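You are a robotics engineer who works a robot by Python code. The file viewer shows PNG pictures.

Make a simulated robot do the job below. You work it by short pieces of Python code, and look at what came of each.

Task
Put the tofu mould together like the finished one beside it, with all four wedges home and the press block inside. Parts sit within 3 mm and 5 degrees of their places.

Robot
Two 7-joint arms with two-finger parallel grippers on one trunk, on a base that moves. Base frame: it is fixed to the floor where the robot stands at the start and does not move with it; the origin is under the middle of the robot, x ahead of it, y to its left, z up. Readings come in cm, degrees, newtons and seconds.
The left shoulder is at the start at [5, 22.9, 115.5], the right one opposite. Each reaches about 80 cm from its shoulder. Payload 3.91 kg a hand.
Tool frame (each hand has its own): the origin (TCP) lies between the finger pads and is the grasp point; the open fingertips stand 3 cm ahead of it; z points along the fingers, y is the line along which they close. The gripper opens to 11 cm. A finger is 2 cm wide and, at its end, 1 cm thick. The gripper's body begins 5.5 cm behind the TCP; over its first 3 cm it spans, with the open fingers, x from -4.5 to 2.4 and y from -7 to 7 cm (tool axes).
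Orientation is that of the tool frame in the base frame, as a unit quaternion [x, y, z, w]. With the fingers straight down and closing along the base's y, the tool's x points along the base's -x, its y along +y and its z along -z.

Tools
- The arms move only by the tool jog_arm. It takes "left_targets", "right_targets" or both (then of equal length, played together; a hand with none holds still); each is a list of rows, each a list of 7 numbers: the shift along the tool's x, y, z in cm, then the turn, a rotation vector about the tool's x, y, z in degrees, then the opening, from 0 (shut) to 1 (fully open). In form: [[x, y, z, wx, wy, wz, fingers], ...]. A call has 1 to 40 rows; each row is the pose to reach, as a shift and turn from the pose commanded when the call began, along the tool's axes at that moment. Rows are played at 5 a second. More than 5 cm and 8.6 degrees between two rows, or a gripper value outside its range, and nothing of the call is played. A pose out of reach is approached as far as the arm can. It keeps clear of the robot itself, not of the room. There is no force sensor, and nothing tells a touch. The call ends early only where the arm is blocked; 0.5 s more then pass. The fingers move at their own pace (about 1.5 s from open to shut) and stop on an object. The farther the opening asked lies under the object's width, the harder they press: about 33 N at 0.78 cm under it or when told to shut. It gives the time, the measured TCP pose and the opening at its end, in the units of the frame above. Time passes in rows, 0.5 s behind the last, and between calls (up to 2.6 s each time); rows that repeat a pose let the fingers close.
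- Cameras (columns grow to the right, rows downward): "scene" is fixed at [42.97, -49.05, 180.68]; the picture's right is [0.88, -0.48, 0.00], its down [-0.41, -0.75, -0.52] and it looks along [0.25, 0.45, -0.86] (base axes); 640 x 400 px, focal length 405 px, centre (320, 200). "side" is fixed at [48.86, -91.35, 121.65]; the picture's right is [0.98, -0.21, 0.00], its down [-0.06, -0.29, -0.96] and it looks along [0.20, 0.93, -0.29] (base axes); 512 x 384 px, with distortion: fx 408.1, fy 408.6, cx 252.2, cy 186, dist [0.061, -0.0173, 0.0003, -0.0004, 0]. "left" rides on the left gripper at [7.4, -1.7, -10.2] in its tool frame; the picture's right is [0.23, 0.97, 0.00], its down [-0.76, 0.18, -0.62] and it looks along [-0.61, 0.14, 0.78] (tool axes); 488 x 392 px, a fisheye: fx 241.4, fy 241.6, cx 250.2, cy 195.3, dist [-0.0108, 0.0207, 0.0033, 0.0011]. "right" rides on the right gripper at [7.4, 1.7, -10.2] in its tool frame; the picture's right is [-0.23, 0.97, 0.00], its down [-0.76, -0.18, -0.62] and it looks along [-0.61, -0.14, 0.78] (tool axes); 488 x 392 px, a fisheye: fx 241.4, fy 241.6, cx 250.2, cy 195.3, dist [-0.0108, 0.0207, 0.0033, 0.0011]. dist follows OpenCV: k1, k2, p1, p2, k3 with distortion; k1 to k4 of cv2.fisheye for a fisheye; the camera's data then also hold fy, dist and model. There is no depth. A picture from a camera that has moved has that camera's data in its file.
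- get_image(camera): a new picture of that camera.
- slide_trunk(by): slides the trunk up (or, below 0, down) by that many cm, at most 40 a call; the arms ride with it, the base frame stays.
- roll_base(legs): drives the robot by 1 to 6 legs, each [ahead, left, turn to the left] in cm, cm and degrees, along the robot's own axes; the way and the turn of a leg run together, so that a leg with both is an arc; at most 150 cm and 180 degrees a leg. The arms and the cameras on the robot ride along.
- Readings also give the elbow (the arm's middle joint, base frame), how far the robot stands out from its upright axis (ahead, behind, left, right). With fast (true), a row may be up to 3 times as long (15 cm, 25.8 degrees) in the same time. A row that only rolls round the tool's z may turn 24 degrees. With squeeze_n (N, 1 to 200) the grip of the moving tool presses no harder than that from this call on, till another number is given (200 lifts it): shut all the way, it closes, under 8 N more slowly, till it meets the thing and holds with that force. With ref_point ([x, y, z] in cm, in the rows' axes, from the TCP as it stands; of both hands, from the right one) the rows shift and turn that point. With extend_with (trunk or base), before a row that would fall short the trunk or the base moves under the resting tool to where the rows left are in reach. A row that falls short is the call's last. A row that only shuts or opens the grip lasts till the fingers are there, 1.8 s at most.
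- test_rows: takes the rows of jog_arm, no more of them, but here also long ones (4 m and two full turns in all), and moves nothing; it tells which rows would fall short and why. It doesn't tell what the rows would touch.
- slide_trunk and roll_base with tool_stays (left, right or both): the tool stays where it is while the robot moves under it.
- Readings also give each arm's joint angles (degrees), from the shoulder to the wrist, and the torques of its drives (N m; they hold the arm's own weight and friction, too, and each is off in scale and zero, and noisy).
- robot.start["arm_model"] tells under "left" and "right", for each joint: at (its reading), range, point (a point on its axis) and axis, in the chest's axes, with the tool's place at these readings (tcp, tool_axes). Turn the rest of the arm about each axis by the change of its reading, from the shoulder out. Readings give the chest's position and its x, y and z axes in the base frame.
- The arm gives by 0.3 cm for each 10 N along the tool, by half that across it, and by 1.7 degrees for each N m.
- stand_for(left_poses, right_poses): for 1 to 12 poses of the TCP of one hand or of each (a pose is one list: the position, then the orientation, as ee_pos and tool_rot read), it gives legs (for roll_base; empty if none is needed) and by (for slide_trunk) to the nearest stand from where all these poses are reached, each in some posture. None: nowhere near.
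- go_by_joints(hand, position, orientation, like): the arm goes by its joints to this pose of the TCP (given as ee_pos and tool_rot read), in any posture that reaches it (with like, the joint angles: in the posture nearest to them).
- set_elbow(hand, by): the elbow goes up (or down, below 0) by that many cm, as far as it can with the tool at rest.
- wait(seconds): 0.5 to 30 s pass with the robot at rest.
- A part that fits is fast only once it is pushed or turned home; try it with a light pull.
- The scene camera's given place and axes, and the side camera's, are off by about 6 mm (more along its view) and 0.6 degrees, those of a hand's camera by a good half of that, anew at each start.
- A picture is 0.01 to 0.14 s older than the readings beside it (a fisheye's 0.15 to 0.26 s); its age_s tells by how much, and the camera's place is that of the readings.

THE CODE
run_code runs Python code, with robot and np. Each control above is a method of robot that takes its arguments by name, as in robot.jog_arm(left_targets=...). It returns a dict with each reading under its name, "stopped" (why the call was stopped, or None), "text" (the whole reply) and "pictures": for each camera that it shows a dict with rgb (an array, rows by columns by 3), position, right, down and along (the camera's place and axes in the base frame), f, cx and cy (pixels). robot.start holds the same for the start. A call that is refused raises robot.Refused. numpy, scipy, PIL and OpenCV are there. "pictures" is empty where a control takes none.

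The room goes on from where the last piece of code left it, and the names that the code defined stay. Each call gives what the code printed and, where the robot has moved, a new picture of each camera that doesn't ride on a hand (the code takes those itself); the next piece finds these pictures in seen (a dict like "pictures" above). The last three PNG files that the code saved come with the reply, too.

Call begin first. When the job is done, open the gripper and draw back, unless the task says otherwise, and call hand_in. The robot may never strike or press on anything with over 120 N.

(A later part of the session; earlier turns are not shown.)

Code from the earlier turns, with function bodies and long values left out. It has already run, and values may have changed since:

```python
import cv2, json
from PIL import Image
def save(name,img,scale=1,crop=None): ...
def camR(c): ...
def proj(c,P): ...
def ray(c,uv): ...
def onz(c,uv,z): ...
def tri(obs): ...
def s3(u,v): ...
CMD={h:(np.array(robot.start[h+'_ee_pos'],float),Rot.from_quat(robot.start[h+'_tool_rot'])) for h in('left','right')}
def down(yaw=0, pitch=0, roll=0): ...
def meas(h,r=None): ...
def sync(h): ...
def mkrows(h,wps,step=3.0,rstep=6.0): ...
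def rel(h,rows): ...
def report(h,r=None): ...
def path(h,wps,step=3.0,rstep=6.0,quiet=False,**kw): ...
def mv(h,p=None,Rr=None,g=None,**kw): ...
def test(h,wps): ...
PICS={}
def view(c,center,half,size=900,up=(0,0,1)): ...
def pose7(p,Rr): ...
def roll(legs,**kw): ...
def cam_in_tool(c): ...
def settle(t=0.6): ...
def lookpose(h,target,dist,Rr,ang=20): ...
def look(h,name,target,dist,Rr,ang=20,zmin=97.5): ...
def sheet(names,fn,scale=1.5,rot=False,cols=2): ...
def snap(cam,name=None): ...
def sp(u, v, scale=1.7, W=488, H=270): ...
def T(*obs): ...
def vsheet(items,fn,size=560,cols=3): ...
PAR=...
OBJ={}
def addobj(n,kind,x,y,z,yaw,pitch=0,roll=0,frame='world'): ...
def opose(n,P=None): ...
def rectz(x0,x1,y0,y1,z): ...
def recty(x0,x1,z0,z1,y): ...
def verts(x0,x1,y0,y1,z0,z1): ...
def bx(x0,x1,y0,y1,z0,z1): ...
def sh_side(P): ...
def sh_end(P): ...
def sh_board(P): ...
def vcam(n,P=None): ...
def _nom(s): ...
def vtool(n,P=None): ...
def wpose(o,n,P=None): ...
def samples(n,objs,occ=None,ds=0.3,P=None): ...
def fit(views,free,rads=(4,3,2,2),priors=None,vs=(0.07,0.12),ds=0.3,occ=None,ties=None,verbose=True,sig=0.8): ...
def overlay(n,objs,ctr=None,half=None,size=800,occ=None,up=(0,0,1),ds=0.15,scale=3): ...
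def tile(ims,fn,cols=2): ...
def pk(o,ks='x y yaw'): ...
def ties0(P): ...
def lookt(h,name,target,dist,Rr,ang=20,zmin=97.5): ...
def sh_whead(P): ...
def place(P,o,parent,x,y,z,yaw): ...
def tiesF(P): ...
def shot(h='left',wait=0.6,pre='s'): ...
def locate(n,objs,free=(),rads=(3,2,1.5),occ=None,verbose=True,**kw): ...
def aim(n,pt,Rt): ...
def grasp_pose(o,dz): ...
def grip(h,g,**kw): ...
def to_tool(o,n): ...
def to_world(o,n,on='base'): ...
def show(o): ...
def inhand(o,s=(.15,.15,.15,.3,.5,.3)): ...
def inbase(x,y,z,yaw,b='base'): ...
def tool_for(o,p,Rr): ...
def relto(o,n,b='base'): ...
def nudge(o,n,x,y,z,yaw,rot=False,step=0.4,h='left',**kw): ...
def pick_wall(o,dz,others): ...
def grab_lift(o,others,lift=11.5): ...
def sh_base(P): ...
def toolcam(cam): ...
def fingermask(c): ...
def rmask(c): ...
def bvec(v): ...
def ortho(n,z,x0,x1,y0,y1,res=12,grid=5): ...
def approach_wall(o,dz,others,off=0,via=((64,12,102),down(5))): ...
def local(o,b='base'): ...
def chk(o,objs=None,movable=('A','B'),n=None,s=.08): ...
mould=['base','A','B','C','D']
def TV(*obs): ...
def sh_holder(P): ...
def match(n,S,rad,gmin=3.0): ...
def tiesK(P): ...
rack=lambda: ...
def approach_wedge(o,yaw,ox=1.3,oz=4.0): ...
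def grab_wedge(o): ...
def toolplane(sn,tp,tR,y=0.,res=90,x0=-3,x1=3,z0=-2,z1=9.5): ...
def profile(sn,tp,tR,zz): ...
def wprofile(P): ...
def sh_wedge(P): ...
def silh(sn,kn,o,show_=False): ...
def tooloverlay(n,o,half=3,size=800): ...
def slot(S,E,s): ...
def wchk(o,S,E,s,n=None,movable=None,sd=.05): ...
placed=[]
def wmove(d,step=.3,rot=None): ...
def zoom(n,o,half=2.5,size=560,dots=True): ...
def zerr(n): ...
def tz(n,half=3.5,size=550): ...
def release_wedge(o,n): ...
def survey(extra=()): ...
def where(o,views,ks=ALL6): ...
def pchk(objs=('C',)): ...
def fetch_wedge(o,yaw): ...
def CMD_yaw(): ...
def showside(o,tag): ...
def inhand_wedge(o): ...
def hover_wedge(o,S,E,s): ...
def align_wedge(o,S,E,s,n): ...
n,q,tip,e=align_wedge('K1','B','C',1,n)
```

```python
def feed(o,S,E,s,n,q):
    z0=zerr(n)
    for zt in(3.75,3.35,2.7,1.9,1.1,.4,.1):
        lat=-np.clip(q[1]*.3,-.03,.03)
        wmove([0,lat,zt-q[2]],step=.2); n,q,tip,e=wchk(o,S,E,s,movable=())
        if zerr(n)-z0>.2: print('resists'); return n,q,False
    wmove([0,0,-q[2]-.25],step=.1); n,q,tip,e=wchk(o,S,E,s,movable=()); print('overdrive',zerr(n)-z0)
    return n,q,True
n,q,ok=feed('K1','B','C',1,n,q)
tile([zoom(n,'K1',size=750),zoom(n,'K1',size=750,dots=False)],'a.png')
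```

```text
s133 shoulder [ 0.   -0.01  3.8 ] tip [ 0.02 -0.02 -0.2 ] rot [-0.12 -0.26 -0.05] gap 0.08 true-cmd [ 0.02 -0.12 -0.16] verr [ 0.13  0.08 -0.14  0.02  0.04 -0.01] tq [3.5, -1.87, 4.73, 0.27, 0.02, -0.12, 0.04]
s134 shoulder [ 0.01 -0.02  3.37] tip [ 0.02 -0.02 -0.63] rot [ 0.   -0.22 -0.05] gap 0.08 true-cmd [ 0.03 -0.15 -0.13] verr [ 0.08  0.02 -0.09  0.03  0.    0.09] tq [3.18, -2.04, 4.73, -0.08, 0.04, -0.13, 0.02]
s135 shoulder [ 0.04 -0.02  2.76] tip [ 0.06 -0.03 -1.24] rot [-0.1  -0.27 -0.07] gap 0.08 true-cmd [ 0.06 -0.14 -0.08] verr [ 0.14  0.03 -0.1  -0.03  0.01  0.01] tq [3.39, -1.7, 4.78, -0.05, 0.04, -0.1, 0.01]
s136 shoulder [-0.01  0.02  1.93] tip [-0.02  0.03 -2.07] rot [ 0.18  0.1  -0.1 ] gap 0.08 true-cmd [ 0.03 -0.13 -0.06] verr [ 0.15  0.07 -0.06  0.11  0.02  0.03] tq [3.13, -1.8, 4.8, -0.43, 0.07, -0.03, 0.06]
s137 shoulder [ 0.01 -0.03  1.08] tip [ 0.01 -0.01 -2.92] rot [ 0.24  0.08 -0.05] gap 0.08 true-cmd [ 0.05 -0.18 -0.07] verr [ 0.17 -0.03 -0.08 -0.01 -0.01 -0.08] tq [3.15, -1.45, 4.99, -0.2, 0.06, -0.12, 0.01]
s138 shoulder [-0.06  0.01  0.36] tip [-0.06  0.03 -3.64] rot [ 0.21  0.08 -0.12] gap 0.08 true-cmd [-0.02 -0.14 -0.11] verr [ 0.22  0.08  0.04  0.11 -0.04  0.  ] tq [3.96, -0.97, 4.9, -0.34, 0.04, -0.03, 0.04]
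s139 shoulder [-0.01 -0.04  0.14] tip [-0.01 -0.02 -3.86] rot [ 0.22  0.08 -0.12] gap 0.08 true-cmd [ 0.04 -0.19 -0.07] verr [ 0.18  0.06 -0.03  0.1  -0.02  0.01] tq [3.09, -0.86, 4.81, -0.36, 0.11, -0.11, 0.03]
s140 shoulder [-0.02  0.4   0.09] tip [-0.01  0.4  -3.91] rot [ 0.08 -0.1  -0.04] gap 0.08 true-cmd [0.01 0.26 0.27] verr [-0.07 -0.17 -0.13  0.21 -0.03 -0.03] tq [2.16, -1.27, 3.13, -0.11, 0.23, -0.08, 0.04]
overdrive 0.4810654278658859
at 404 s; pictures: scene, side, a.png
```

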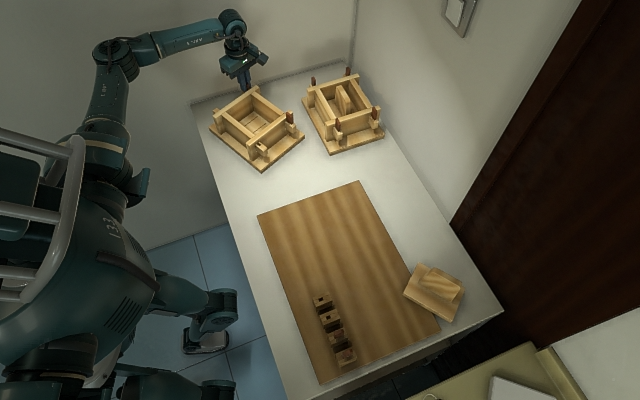

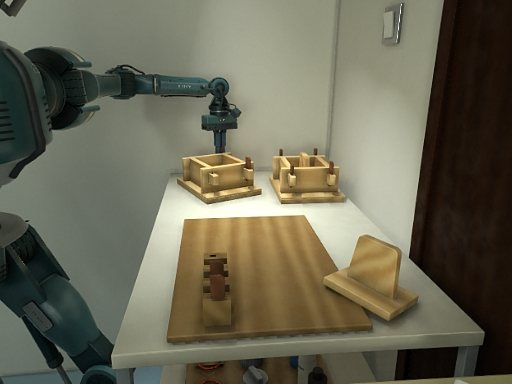

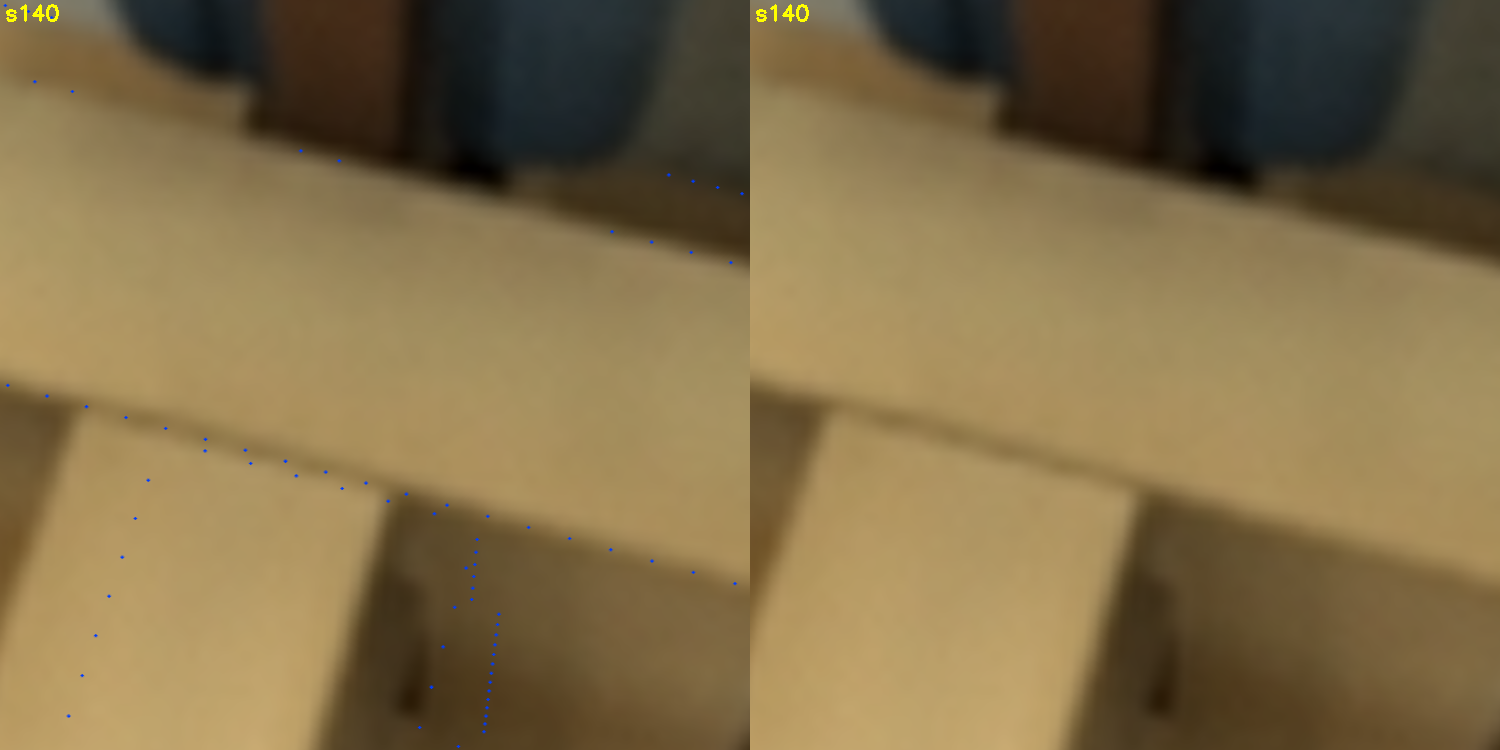

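```python
nb=n
wmove([0,0,.27],step=.1); n,q,tip,e=wchk('K1','B','C',1,movable=())
tile([overlay(m,mould+placed,scale=1.8) for m in('s139',nb,n)],'a.png')
```

```text
s141 shoulder [-0.02  0.4   0.1 ] tip [-0.02  0.41 -3.9 ] rot [ 0.15 -0.05 -0.08] gap 0.08 true-cmd [0.01 0.26 0.02] verr [-0.07 -0.16 -0.13  0.2  -0.04 -0.04] tq [2.43, -1.22, 4.09, -0.15, 0.09, -0.06, 0.04]
at 405 s; pictures: scene, side, a.png
```

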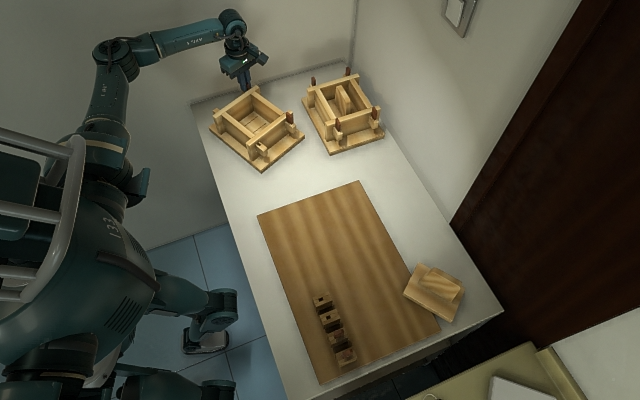

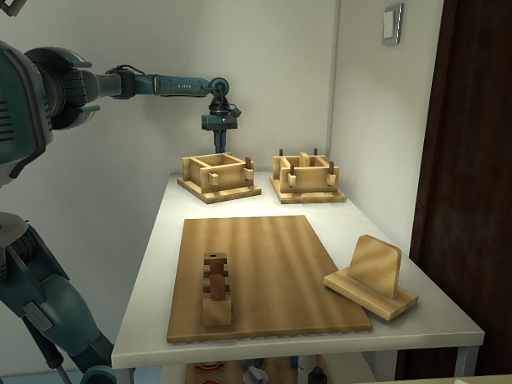

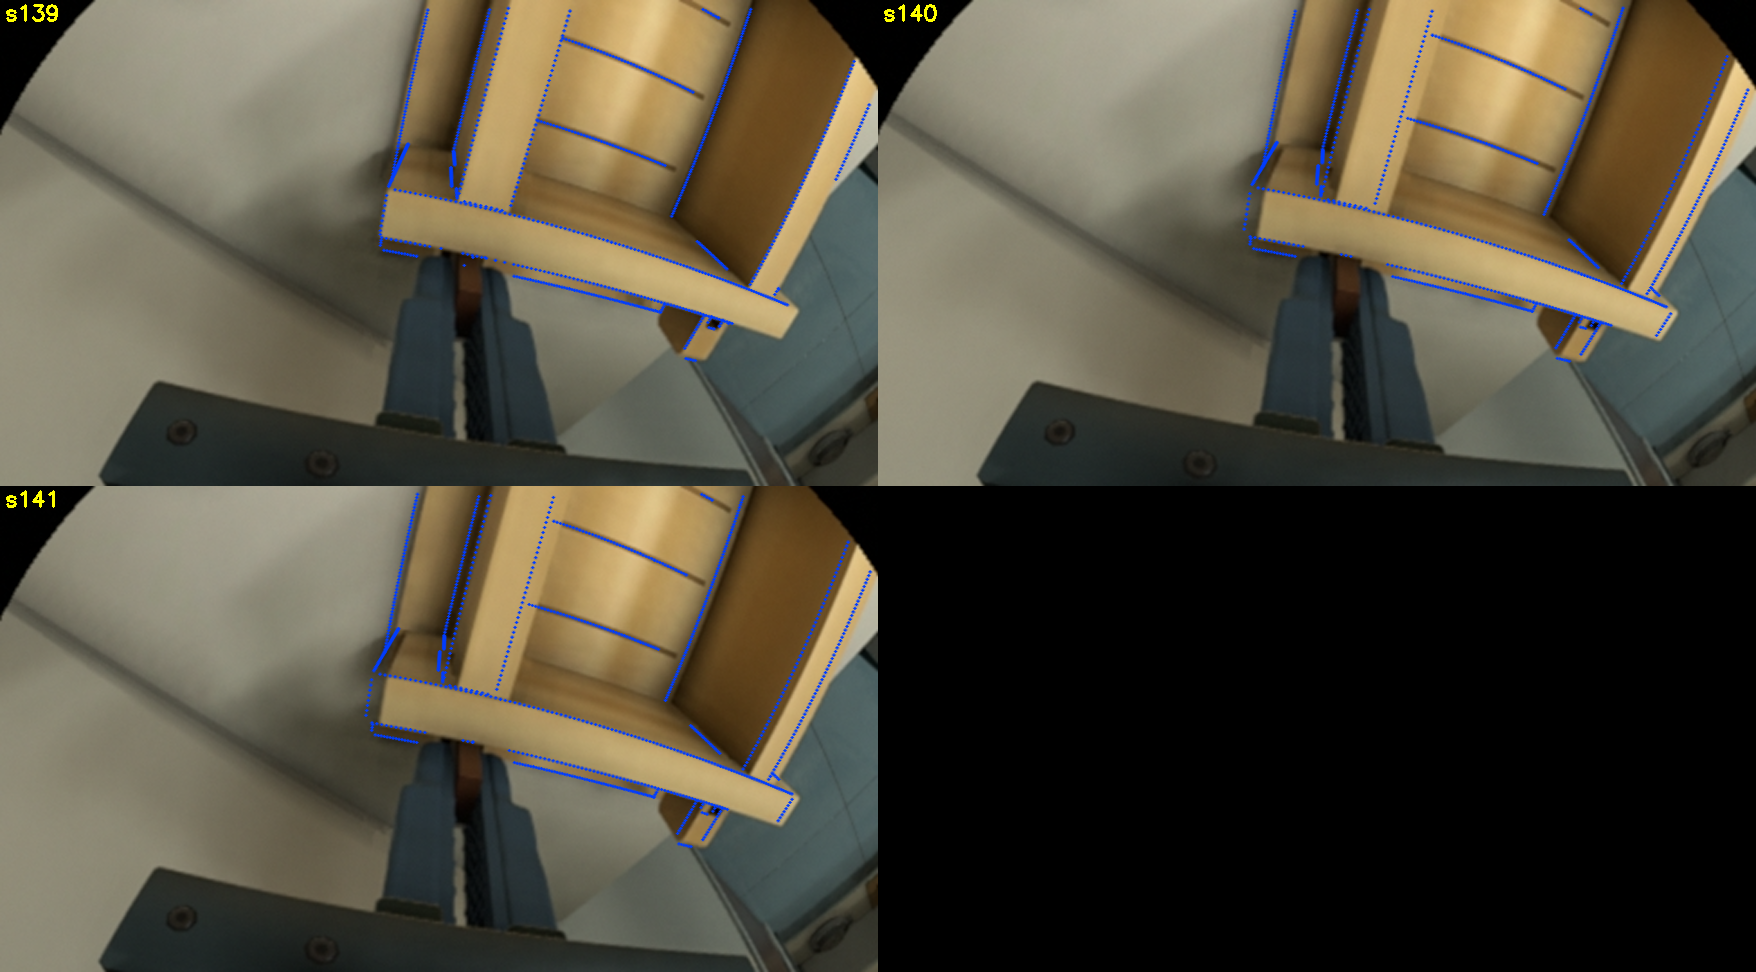

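```python
_locate0=locate
def score(n,objs,occ):
    S=match(n,samples(n,objs,occ,.25),1.5); e=np.concatenate([np.abs(((d['uv']-d['tg'])*d['nr']).sum(1)) for d in S]); w=np.concatenate([d['w'] for d in S])
    return float((w*np.exp(-(e/.6)**2)).sum())
def locate(n,objs,free=(),occ=None,verbose=True,**kw):
    keep=dict(PAR); best=None
    for d in([0,0,0],[.17,0,0],[-.17,0,0],[0,.17,0],[0,-.17,0]):
        PAR.clear(); PAR.update(keep)
        for k,v in zip('xyz',d): PAR[n+'@'+k]=v
        for k in 'abc': PAR[n+'@'+k]=0.
        fit({n:objs},[],rads=(3,2),occ=occ,verbose=False,ds=.35); sc=score(n,objs,occ)
        if best is None or sc>best[0]: best=(sc,dict(PAR))
    PAR.clear(); PAR.update(best[1])
    if not free: kw['rads']=(2,1.5)
    return _locate0(n,objs,free=free,occ=occ,verbose=verbose,**kw)
for m in(nb,n): _,q,tip,e=wchk('K1','B','C',1,n=m,movable=())
```

```text
s140 shoulder [-0.01 -0.04  0.07] tip [-0.01 -0.03 -3.93] rot [ 0.06 -0.05 -0.09] gap 0.08 true-cmd [ 0.02 -0.17  0.25] verr [ 0.33 -0.02 -0.15  0.17 -0.06 -0.09] tq [2.43, -1.22, 4.09, -0.15, 0.09, -0.06, 0.04]
s141 shoulder [-0.02 -0.03  0.08] tip [-0.02 -0.03 -3.92] rot [ 0.13 -0.   -0.13] gap 0.08 true-cmd [ 0.01 -0.18 -0.01] verr [ 0.33 -0.02 -0.15  0.16 -0.07 -0.09] tq [2.43, -1.22, 4.09, -0.15, 0.09, -0.06, 0.04]
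at 405 s; pictures: none, as the robot has not moved
```

```python
def release_wedge(o,n,up=.1):
    to_world(o,n); OBJ[o]['kind']='whead'; placed.append(o)
    wmove([0,0,up]); grip('left',0.25); mv('left',CMD['left'][0]+[0,0,4],step=.8,quiet=True); mv('left',CMD['left'][0]+[0,0,6])
release_wedge('K1',n)
n=shot(); locate(n,mould+placed,free=pk('K1','x y z')+pk('C','x y'),priors={k:(PAR[k],.15) for k in pk('K1','x y z')+pk('C','x y')},verbose=False); print(local('K1'),local('C'))
Image.fromarray(overlay(n,mould+placed)).save('c.png')
mv('left',(64,20,105),down(90),quiet=True)
n1=fetch_wedge('K2',-6.3)
pb=showside('K2','2b')
n=inhand_wedge('K2'); Image.fromarray(tooloverlay(n,'K2')).save('a.png')
```

```text
left t 406.2 pos [67.33 43.3  93.82] err [-0.054  0.053 -0.076] roterr [-0.    0.05 -0.15] open 2.69 J [94.9, 99.2, -97.0, 75.5, -89.0, 87.8, -71.1] elb [36.88, 42.0, 114.05] stopped None
left t 408.3 pos [ 67.08  43.24 103.93] err [-0.304 -0.007  0.034] roterr [-0.1   0.12 -0.15] open 2.69 J [98.6, 97.2, -81.1, 73.8, -94.8, 106.3, -71.3] elb [38.0, 41.76, 114.69] stopped None
[ 8.04 -5.85  5.9  -0.29 -0.    0.13] [  7.25  -0.14  -0.05 -90.09   0.     0.  ]
left t 416.0 pos [ 56.16 -33.56  99.03] err [-0.166 -0.105 -0.269] roterr [0.24 0.1  0.11] open 2.69 J [90.8, -4.2, -85.0, 59.4, -91.6, 94.9, -98.2] elb [53.23, -3.68, 115.67] stopped None
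n 751 med|e| 0.148

s143 true tcp [ 56.204 -33.552  95.046] minus cmd [-0.122 -0.098 -0.253] [0.22 0.18 0.02]
s144 to goal (tool axes) [-0.016  0.058 -0.12 ] [-0.041 -0.269  0.037]
left t 421.0 pos [ 56.2  -33.37  91.48] err [-0.248 -0.013 -0.072] roterr [ 0.2  -0.05  0.01] open 0.59 J [84.1, -3.4, -89.4, 60.5, -95.9, 87.7, -97.8] elb [53.26, -3.29, 111.82] stopped None
K2 tool [   1.28    -0.034    4.135 -179.955    0.601 -179.936]
left t 425.5 pos [ 56.49 -33.44 104.47] err [ 0.042 -0.083 -0.082] roterr [ 0.2  -0.05  0.01] open 0.59 J [96.4, -4.5, -82.4, 58.0, -88.5, 99.2, -98.8] elb [53.23, -3.91, 118.87] stopped None
finger centre -0.013 back at shoulder 1.339 lean -0.2 front 0.382 0.37
[1.37 1.36 1.35 1.35 1.32 1.33 1.33 1.35 1.36 1.36 1.36 1.35 1.33 1.32 1.31 1.32 1.33 1.35 1.35 1.36 1.33 1.33 1.33 1.33 1.33 1.32 1.33]
K2 tool [  1.28    0.04    4.135 180.      0.601 179.86 ]
n 53 med|e| 0.221
K2.y=0.015(0.016)  K2.roll=179.907(0.420)
at 432 s; pictures: scene, side, c.png, b.png, a.png
```

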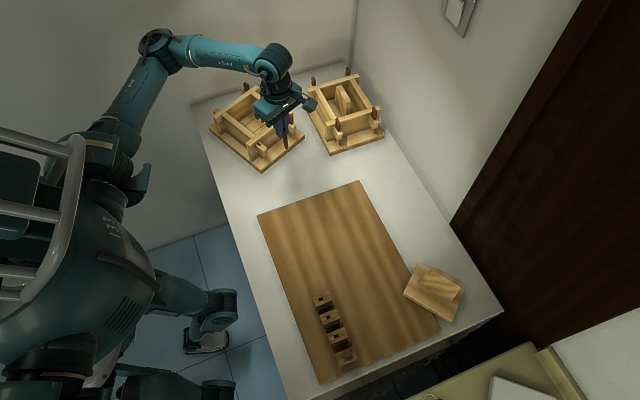

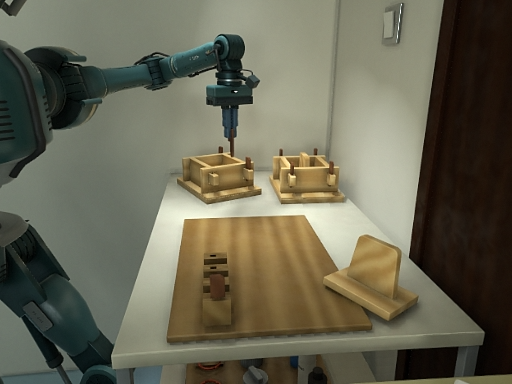

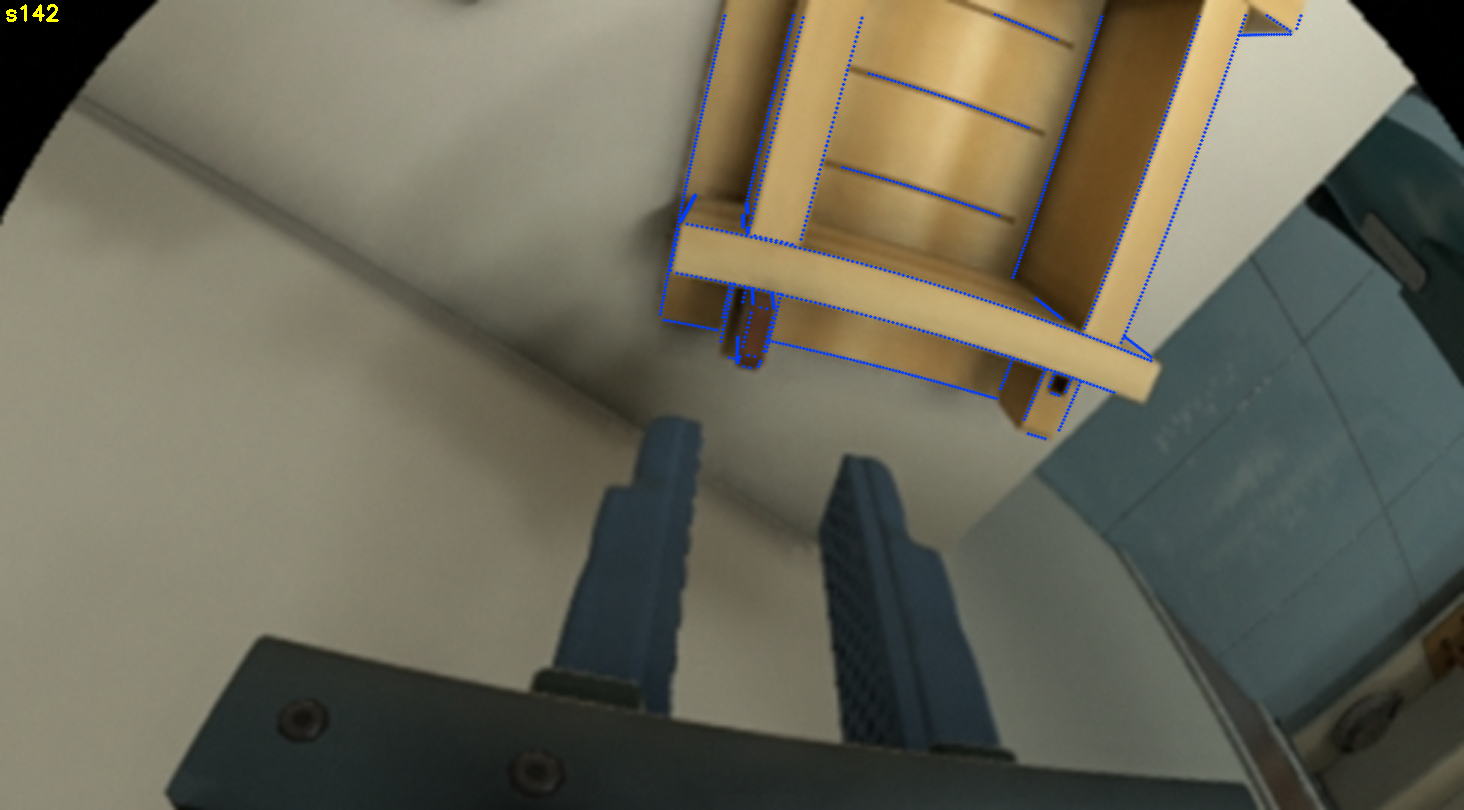

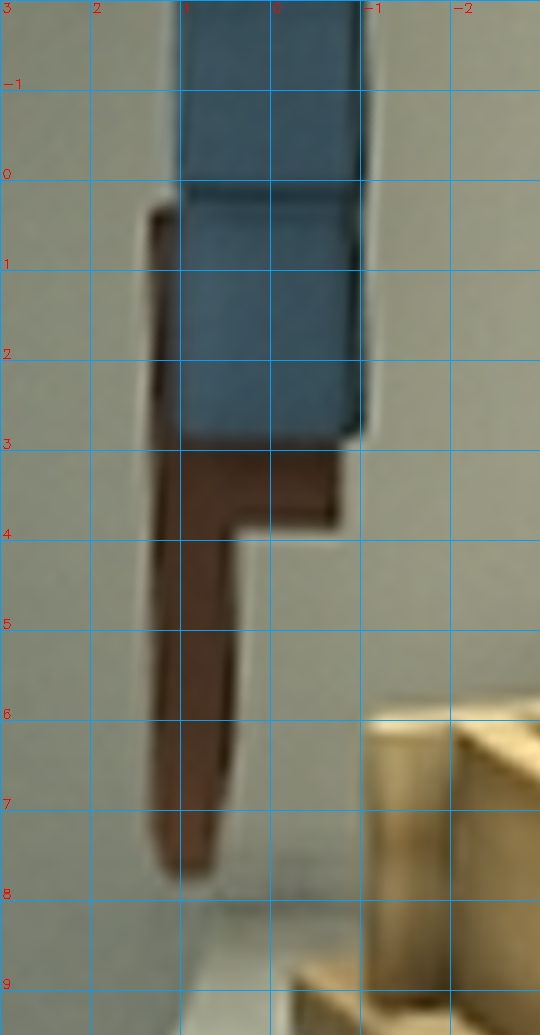

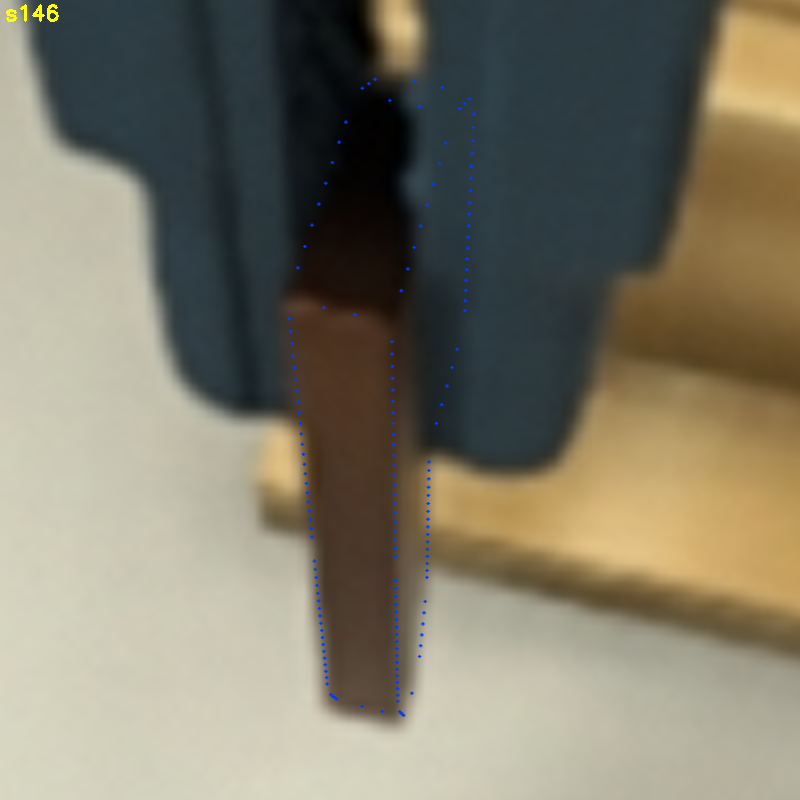

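```python
PAR.update({'K2.pitch':.25,'K2.x':1.31,'K2.z':4.15,'K2.y':.02})
n,q,tip,e=hover_wedge('K2','A','C',1)
n,q,tip,e=align_wedge('K2','A','C',1,n)
tile([zoom(n,'K2',size=750),zoom(n,'K2',size=750,dots=False)],'a.png')
Image.fromarray(overlay(n,mould+placed+['K2'])).save('b.png')
```

```text
[8.16 5.73 5.85] -0.13 0.11003968052326396 [ 56.438  39.757 100.183]
left t 435.2 pos [ 56.4   39.64 104.57] err [-0.038 -0.117  0.07 ] roterr [0.17 0.06 0.27] open 0.59 J [91.3, 116.7, -74.7, 104.2, -86.4, 106.2, -59.1] elb [27.8, 44.11, 115.11] stopped None
s147 shoulder [ 0.15 -0.03  6.19] tip [ 0.17 -0.02  2.19] rot [ 0.06 -0.24  0.08] gap 0.11 true-cmd [ 0.03 -0.03 -0.1 ] verr [ 0.09 -0.06 -0.05 -0.04  0.04 -0.07] tq [-0.13, 1.0, 5.01, -0.7, 0.01, -0.07, 0.01]
s147 shoulder [ 0.11 -0.03  6.21] tip [ 0.13 -0.03  2.22] rot [ 0.02 -0.24  0.1 ] gap 0.14 true-cmd [ 0.03 -0.   -0.08] verr [ 0.06 -0.08 -0.03 -0.03 -0.   -0.05] tq [-0.13, 1.0, 5.01, -0.7, 0.01, -0.07, 0.01]
A [ 0.04  5.78 -0.65 -0.13  0.    0.  ] C [  7.25  -0.07  -0.05 -90.09   0.     0.  ]
s148 shoulder [ 0.04 -0.1   4.55] tip [ 0.06 -0.1   0.56] rot [-0.04 -0.23  0.05] gap 0.15 true-cmd [-0.01 -0.08 -0.02] verr [ 0.05 -0.    0.13  0.08  0.02 -0.03] tq [-0.18, 1.04, 5.12, -0.77, 0.01, -0.1, 0.02]
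s149 shoulder [ 0.03 -0.1   4.47] tip [ 0.04 -0.1   0.48] rot [ 0.   -0.23  0.13] gap 0.14 true-cmd [ 0.   -0.13 -0.03] verr [ 0.08 -0.01 -0.02  0.07 -0.01 -0.09] tq [-0.4, 1.42, 5.12, -0.6, 0.0, -0.07, 0.03]
s150 shoulder [0.05 0.05 4.35] tip [0.06 0.04 0.36] rot [-0.07 -0.18  0.11] gap 0.14 true-cmd [ 0.04 -0.02 -0.07] verr [ 0.08 -0.05  0.05  0.03 -0.01 -0.1 ] tq [-0.31, 1.22, 5.07, -0.55, 0.0, -0.09, 0.07]
at 441 s; pictures: scene, side, a.png, b.png
```

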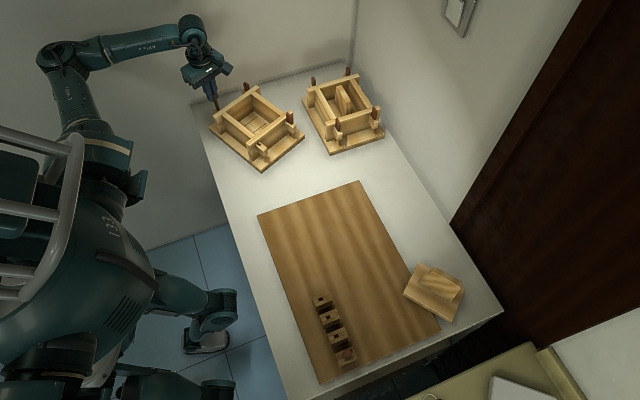

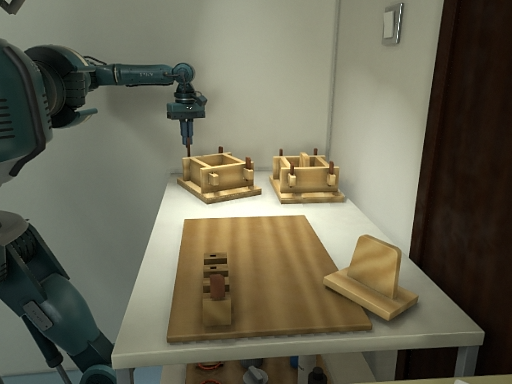

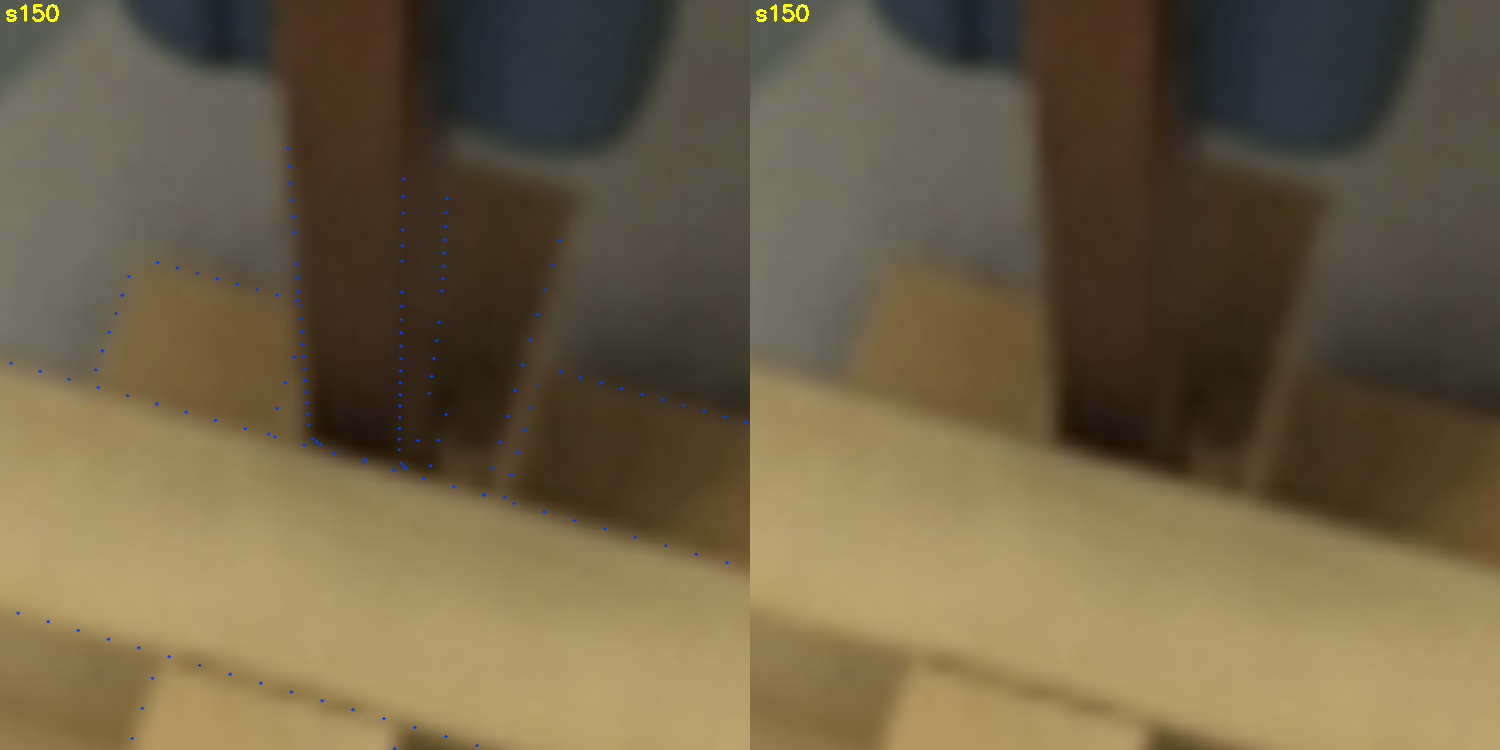

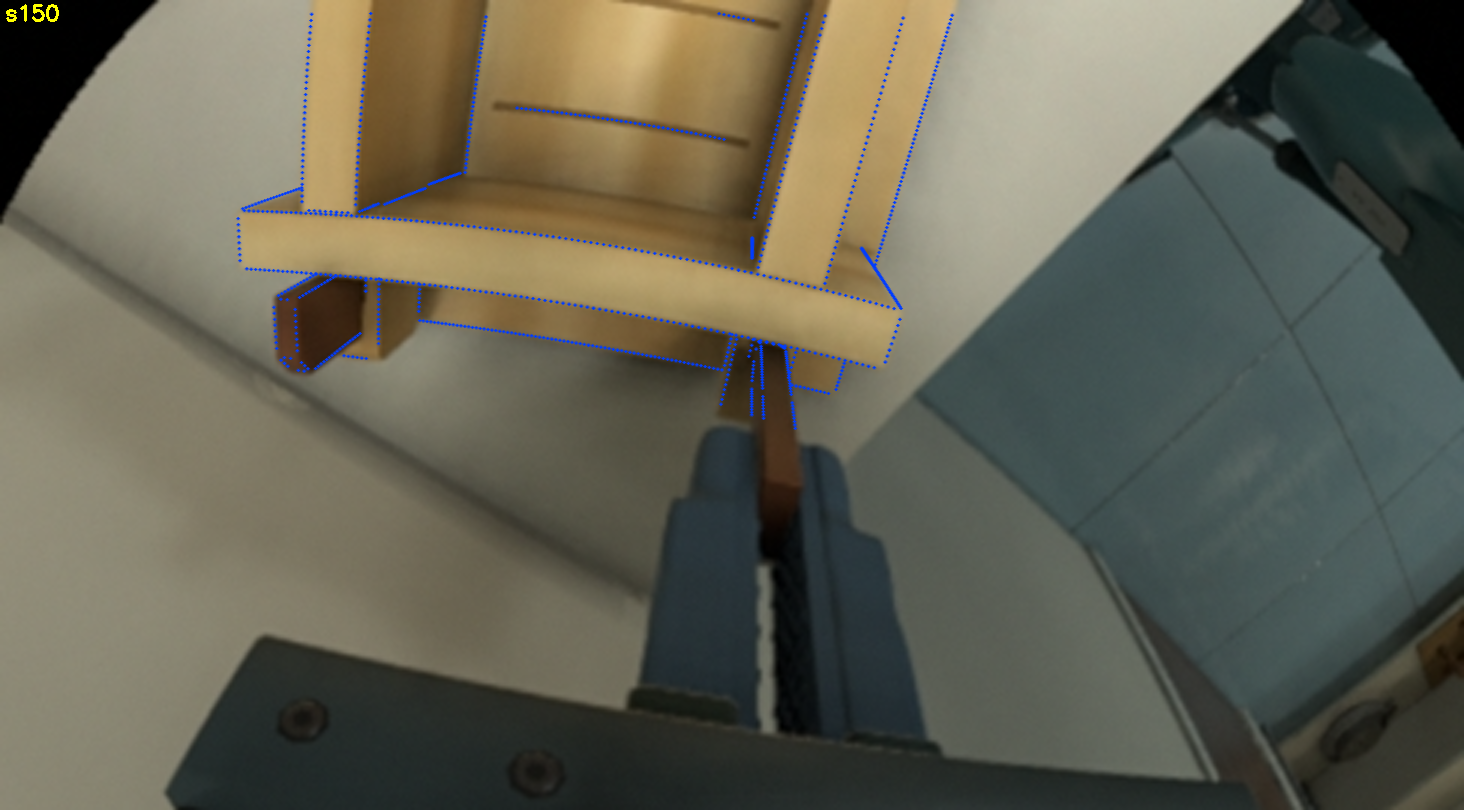

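```python
wmove([-.05,-.02,-.1]); n,q,tip,e=wchk('K2','A','C',1,movable=())
assert abs(tip[1])<.075
n,q,ok=feed('K2','A','C',1,n,q)
tile([zoom(n,'K2',size=750),zoom(n,'K2',size=750,dots=False)],'a.png')
```

```text
s151 shoulder [-0.03 -0.02  4.26] tip [-0.02 -0.02  0.26] rot [-0.01 -0.22  0.13] gap 0.14 true-cmd [ 0.01 -0.08 -0.06] verr [ 0.12 -0.03  0.02  0.04 -0.05 -0.13] tq [-0.45, 1.41, 4.74, -0.74, 0.03, -0.11, 0.1]
s152 shoulder [-0.03 -0.02  3.78] tip [-0.02 -0.03 -0.22] rot [-0.04 -0.24  0.11] gap 0.14 true-cmd [ 0.   -0.09 -0.03] verr [ 0.16  0.03 -0.01  0.06 -0.06 -0.09] tq [-0.32, 1.48, 5.1, -0.6, 0.03, -0.07, 0.03]
s153 shoulder [-0.05 -0.04  3.43] tip [-0.03 -0.04 -0.57] rot [ 0.04 -0.25  0.15] gap 0.14 true-cmd [-0.01 -0.12  0.05] verr [ 0.06 -0.01 -0.09  0.02 -0.02 -0.07] tq [-0.62, 0.89, 5.06, -0.59, 0.01, -0.1, 0.04]
s154 shoulder [-0.03 -0.04  2.64] tip [-0.01 -0.04 -1.36] rot [-0.05 -0.25  0.1 ] gap 0.14 true-cmd [ 0.   -0.12 -0.01] verr [ 0.07  0.04 -0.03  0.07  0.06 -0.06] tq [-0.49, 1.24, 5.26, -0.53, 0.01, -0.08, 0.02]
s155 shoulder [-0.05  0.    1.87] tip [-0.04  0.01 -2.13] rot [ 0.07 -0.13  0.11] gap 0.14 true-cmd [-0.   -0.1  -0.04] verr [ 0.15 -0.03 -0.02  0.01  0.12 -0.08] tq [-0.82, 0.99, 4.76, -0.54, 0.05, -0.07, 0.03]
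s156 shoulder [-0.05  0.02  1.16] tip [-0.04  0.02 -2.83] rot [ 0.04 -0.26  0.15] gap 0.14 true-cmd [-0.02 -0.08  0.03] verr [ 0.2   0.09 -0.02  0.07  0.05 -0.1 ] tq [-0.49, 0.85, 4.86, -0.6, 0.06, -0.05, 0.04]
s157 shoulder [-0.03  0.02  0.38] tip [-0.02  0.03 -3.62] rot [ 0.14 -0.23  0.11] gap 0.14 true-cmd [ 0.   -0.08  0.  ] verr [ 0.19  0.02 -0.04  0.02  0.08 -0.02] tq [-0.04, 1.19, 5.11, -0.39, 0.02, -0.07, 0.08]
s158 shoulder [-0.04  0.02  0.15] tip [-0.02  0.02 -3.85] rot [ 0.08 -0.28  0.12] gap 0.14 true-cmd [-0.01 -0.07  0.05] verr [ 0.13  0.02  0.01 -0.03  0.14 -0.07] tq [-0.3, 0.92, 4.71, -0.27, -0.01, -0.07, 0.06]
s159 shoulder [-0.04 -0.    0.05] tip [-0.   -0.01 -3.94] rot [-0.11 -0.49  0.09] gap 0.14 true-cmd [-0.02 -0.08  0.36] verr [ 0.17 -0.09 -0.12  0.18  0.16 -0.1 ] tq [-1.58, 0.16, 2.37, -0.05, 0.37, -0.16, 0.03]
overdrive 0.4170438381636501
at 455 s; pictures: scene, side, a.png
```

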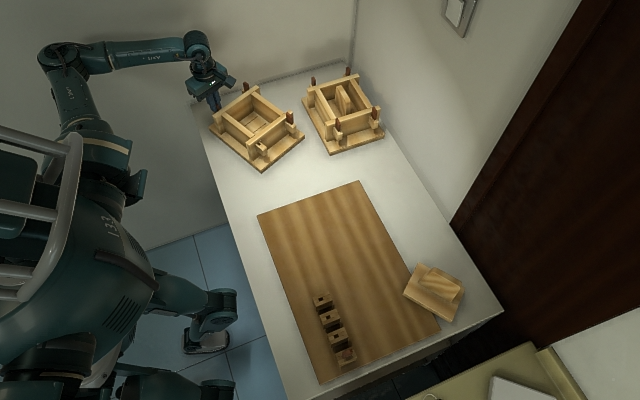

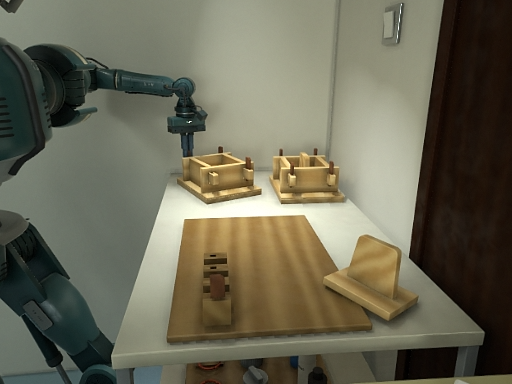

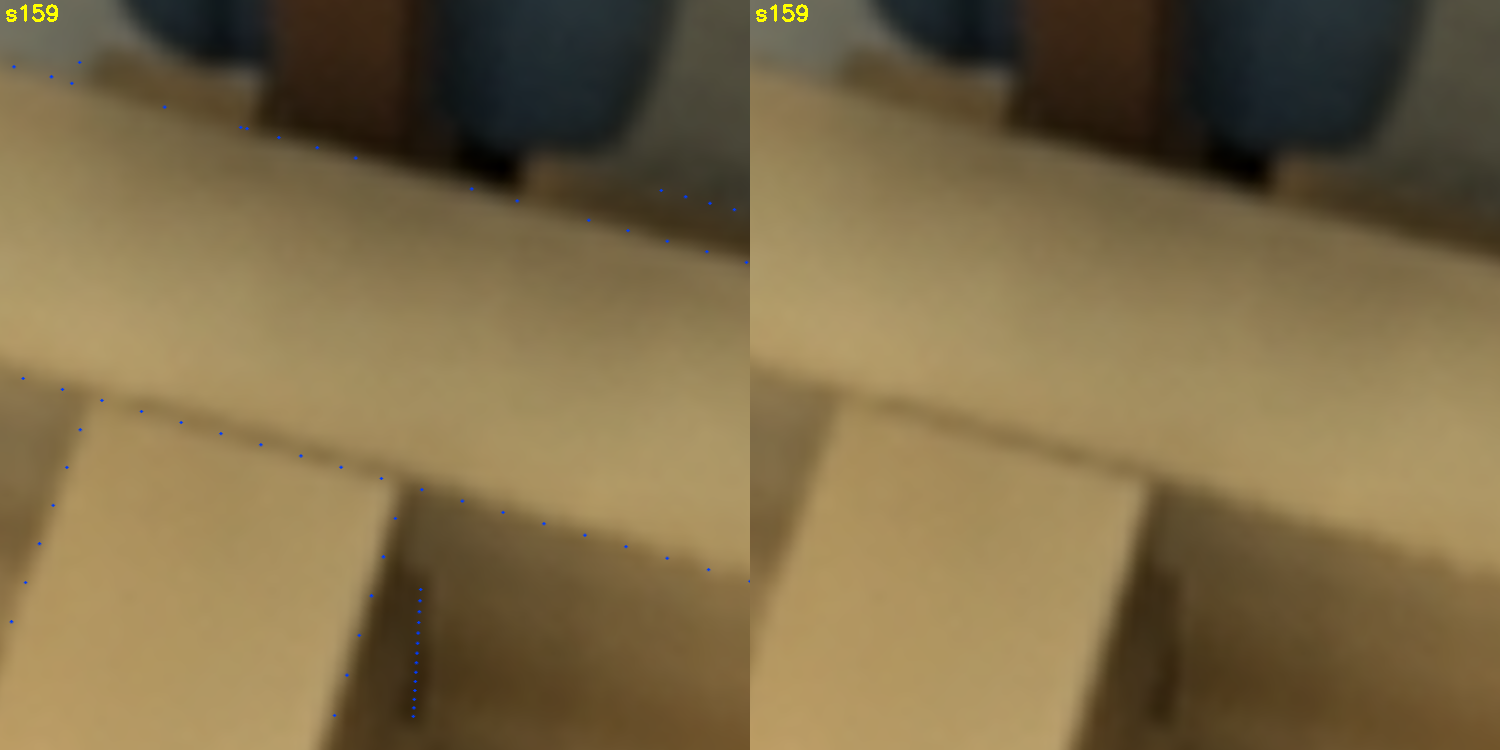

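```python
wmove([0,0,.22],step=.1); release_wedge('K2',n,up=.08)
n=shot(); fr=pk('K2','x y z')+pk('A','x y')+pk('D','x y'); locate(n,mould+placed,free=fr,priors={k:(PAR[k],.1) for k in fr},verbose=False); print(local('K2'),local('A'))
mv('left',(62,20,105),down(108),quiet=True)
p,Rr=opose('K3'); test('left',[((60,-5,104),down(140)),(p+Rr.apply([1.3,0,12]),down(173.7)),(p+Rr.apply([1.3,0,4]),down(173.7))])
n1=fetch_wedge('K3',173.7)
pb=showside('K3','3')
```

```text
left t 457.3 pos [56.2  39.55 93.74] err [-0.157 -0.051 -0.148] roterr [ 0.13 -0.16  0.25] open 2.77 J [86.1, 119.4, -92.4, 106.7, -89.6, 83.6, -59.8] elb [26.58, 43.85, 116.2] stopped None
left t 459.7 pos [ 56.25  39.59 104.03] err [-0.107 -0.011  0.142] roterr [ 0.09 -0.41  0.25] open 2.77 J [86.7, 118.3, -74.3, 105.1, -84.9, 101.5, -59.5] elb [27.29, 44.16, 116.65] stopped None
[ 8.18  5.74  5.91 -0.04 -0.49 -0.11] [ 0.04  5.66 -0.65 -0.13  0.    0.  ]
every row is in reach
left t 467.2 pos [ 55.58 -37.81  99.46] err [-0.256  0.105  0.161] roterr [-0.11  0.12 -0.12] open 2.77 J [90.9, -14.9, -83.3, 43.2, -94.1, 95.0, 76.0] elb [49.73, -8.47, 116.01] stopped None
n 606 med|e| 0.209

s161 true tcp [ 55.888 -37.967  95.317] minus cmd [ 0.052 -0.051  0.018] [-0.17  0.13 -0.12]
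s162 to goal (tool axes) [0.095 0.017 0.076] [ 0.393 -0.043  0.377]
left t 472.3 pos [ 55.69 -37.76  91.17] err [-0.093  0.104 -0.111] roterr [ 0.05 -0.    0.22] open 0.62 J [83.0, -15.6, -88.0, 41.3, -97.5, 87.8, 75.6] elb [49.46, -8.78, 111.85] stopped None
K3 tool [ -1.344  -0.021   3.975   0.352   0.868 179.589]
left t 476.8 pos [ 55.55 -37.82 104.05] err [-0.233  0.044 -0.231] roterr [ 0.17 -0.01  0.22] open 0.64 J [96.1, -16.8, -81.6, 39.2, -91.6, 99.0, 74.9] elb [48.9, -9.12, 118.69] stopped None
finger centre -0.048 back at shoulder -1.237 lean 1.19 front -0.248 0.42
[-1.3  -1.3  -1.27 -1.28 -1.27 -1.28 -1.27 -1.27 -1.26 -1.25 -1.25 -1.26 -1.27 -1.26 -1.25 -1.24 -1.22 -1.22 -1.23 -1.24 -1.23 -1.22 -1.2  -1.18 -1.18 -1.18
 -1.2 ]
K3 tool [ -1.344   0.04    3.975   0.      0.868 179.86 ]
at 479 s; pictures: scene, side, b.png
```

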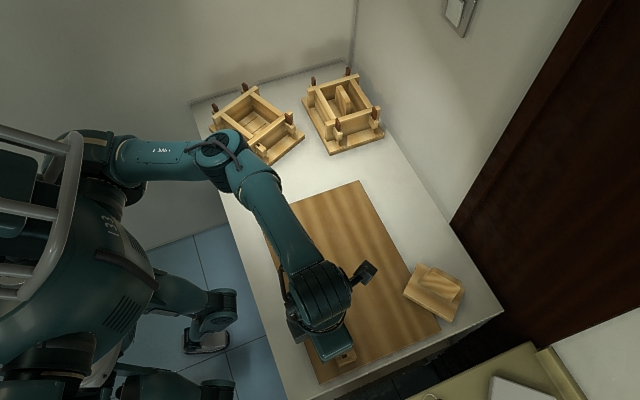

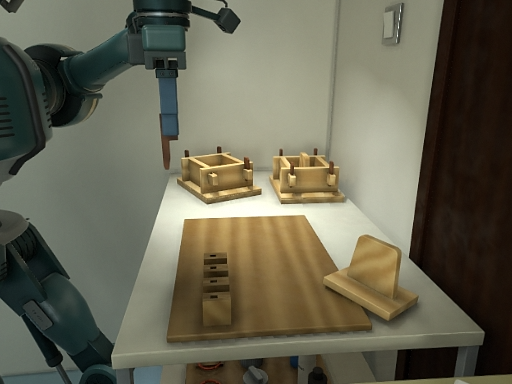

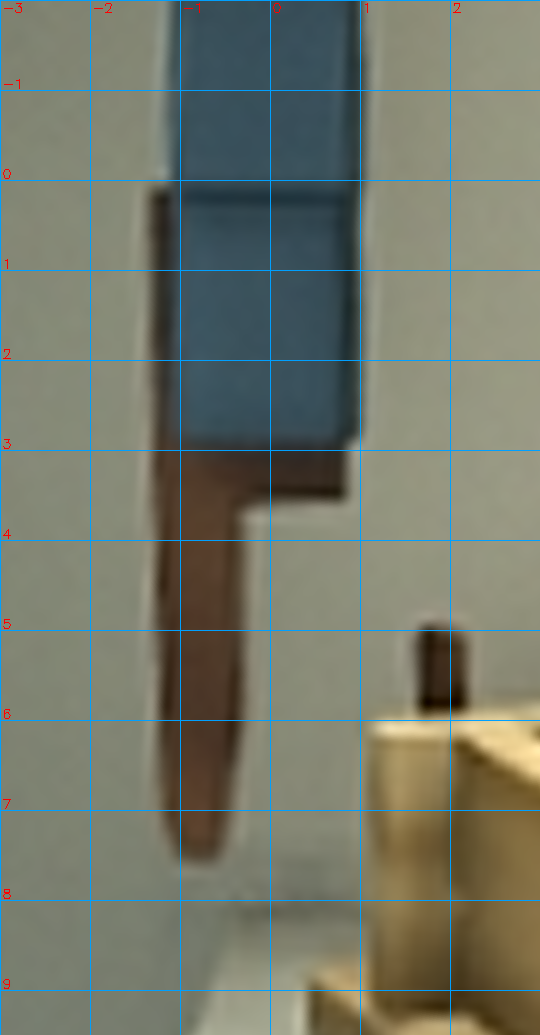

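```python
PAR.update({'K3.pitch':.9,'K3.x':-1.31,'K3.z':3.95,'K3.y':.025})
place(PAR,'A','base',-0.02,5.77,-0.62,-0.1); place(PAR,'D','base',-7.37,-0.01,-0.08,-90.09)
path('left',[((58,-15,108),down(140)),((62,10,105),down(108.3))],quiet=True,rstep=7)
n,q,tip,e=hover_wedge('K3','A','D',-1); nh=n
n,q,tip,e=wchk('K3','A','D',-1,n=n,movable=('A','D'),sd=.08); print(local('A'),local('D'))
tile([zoom(n,'K3',size=750),zoom(n,'K3',size=750,dots=False)],'a.png')
Image.fromarray(overlay(n,mould+placed+['K3'])).save('b.png')
```

```text
[-8.24   5.785  5.88 ] 179.9 0.07003968052326393 [62.444 21.415 99.998]
left t 484.0 pos [ 62.45  21.68 104.39] err [ 0.006  0.265 -0.11 ] roterr [ 0.02 -0.25  0.05] open 0.64 J [89.8, 92.2, -74.4, 112.4, -84.6, 104.8, -26.3] elb [40.86, 40.73, 115.75] stopped None
s164 shoulder [-0.05 -0.36  6.29] tip [-0.07 -0.38  2.29] rot [-0.32  0.21 -0.17] gap 0.07 true-cmd [ 0.06 -0.34 -0.01] verr [ 0.18 -0.03  0.05 -0.04 -0.18 -0.21] tq [5.06, 0.71, 4.8, -0.59, -0.03, -0.06, 0.04]
s164 shoulder [-0.06 -0.44  6.27] tip [-0.07 -0.46  2.27] rot [-0.32  0.18 -0.2 ] gap 0.05 true-cmd [ 0.06 -0.35 -0.03] verr [ 0.2  -0.04  0.03 -0.01 -0.17 -0.25] tq [5.06, 0.71, 4.8, -0.59, -0.03, -0.06, 0.04]
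[ 0.01  5.83 -0.62 -0.1   0.    0.  ] [ -7.39  -0.06  -0.08 -90.09   0.     0.  ]
at 486 s; pictures: scene, side, a.png, b.png
```

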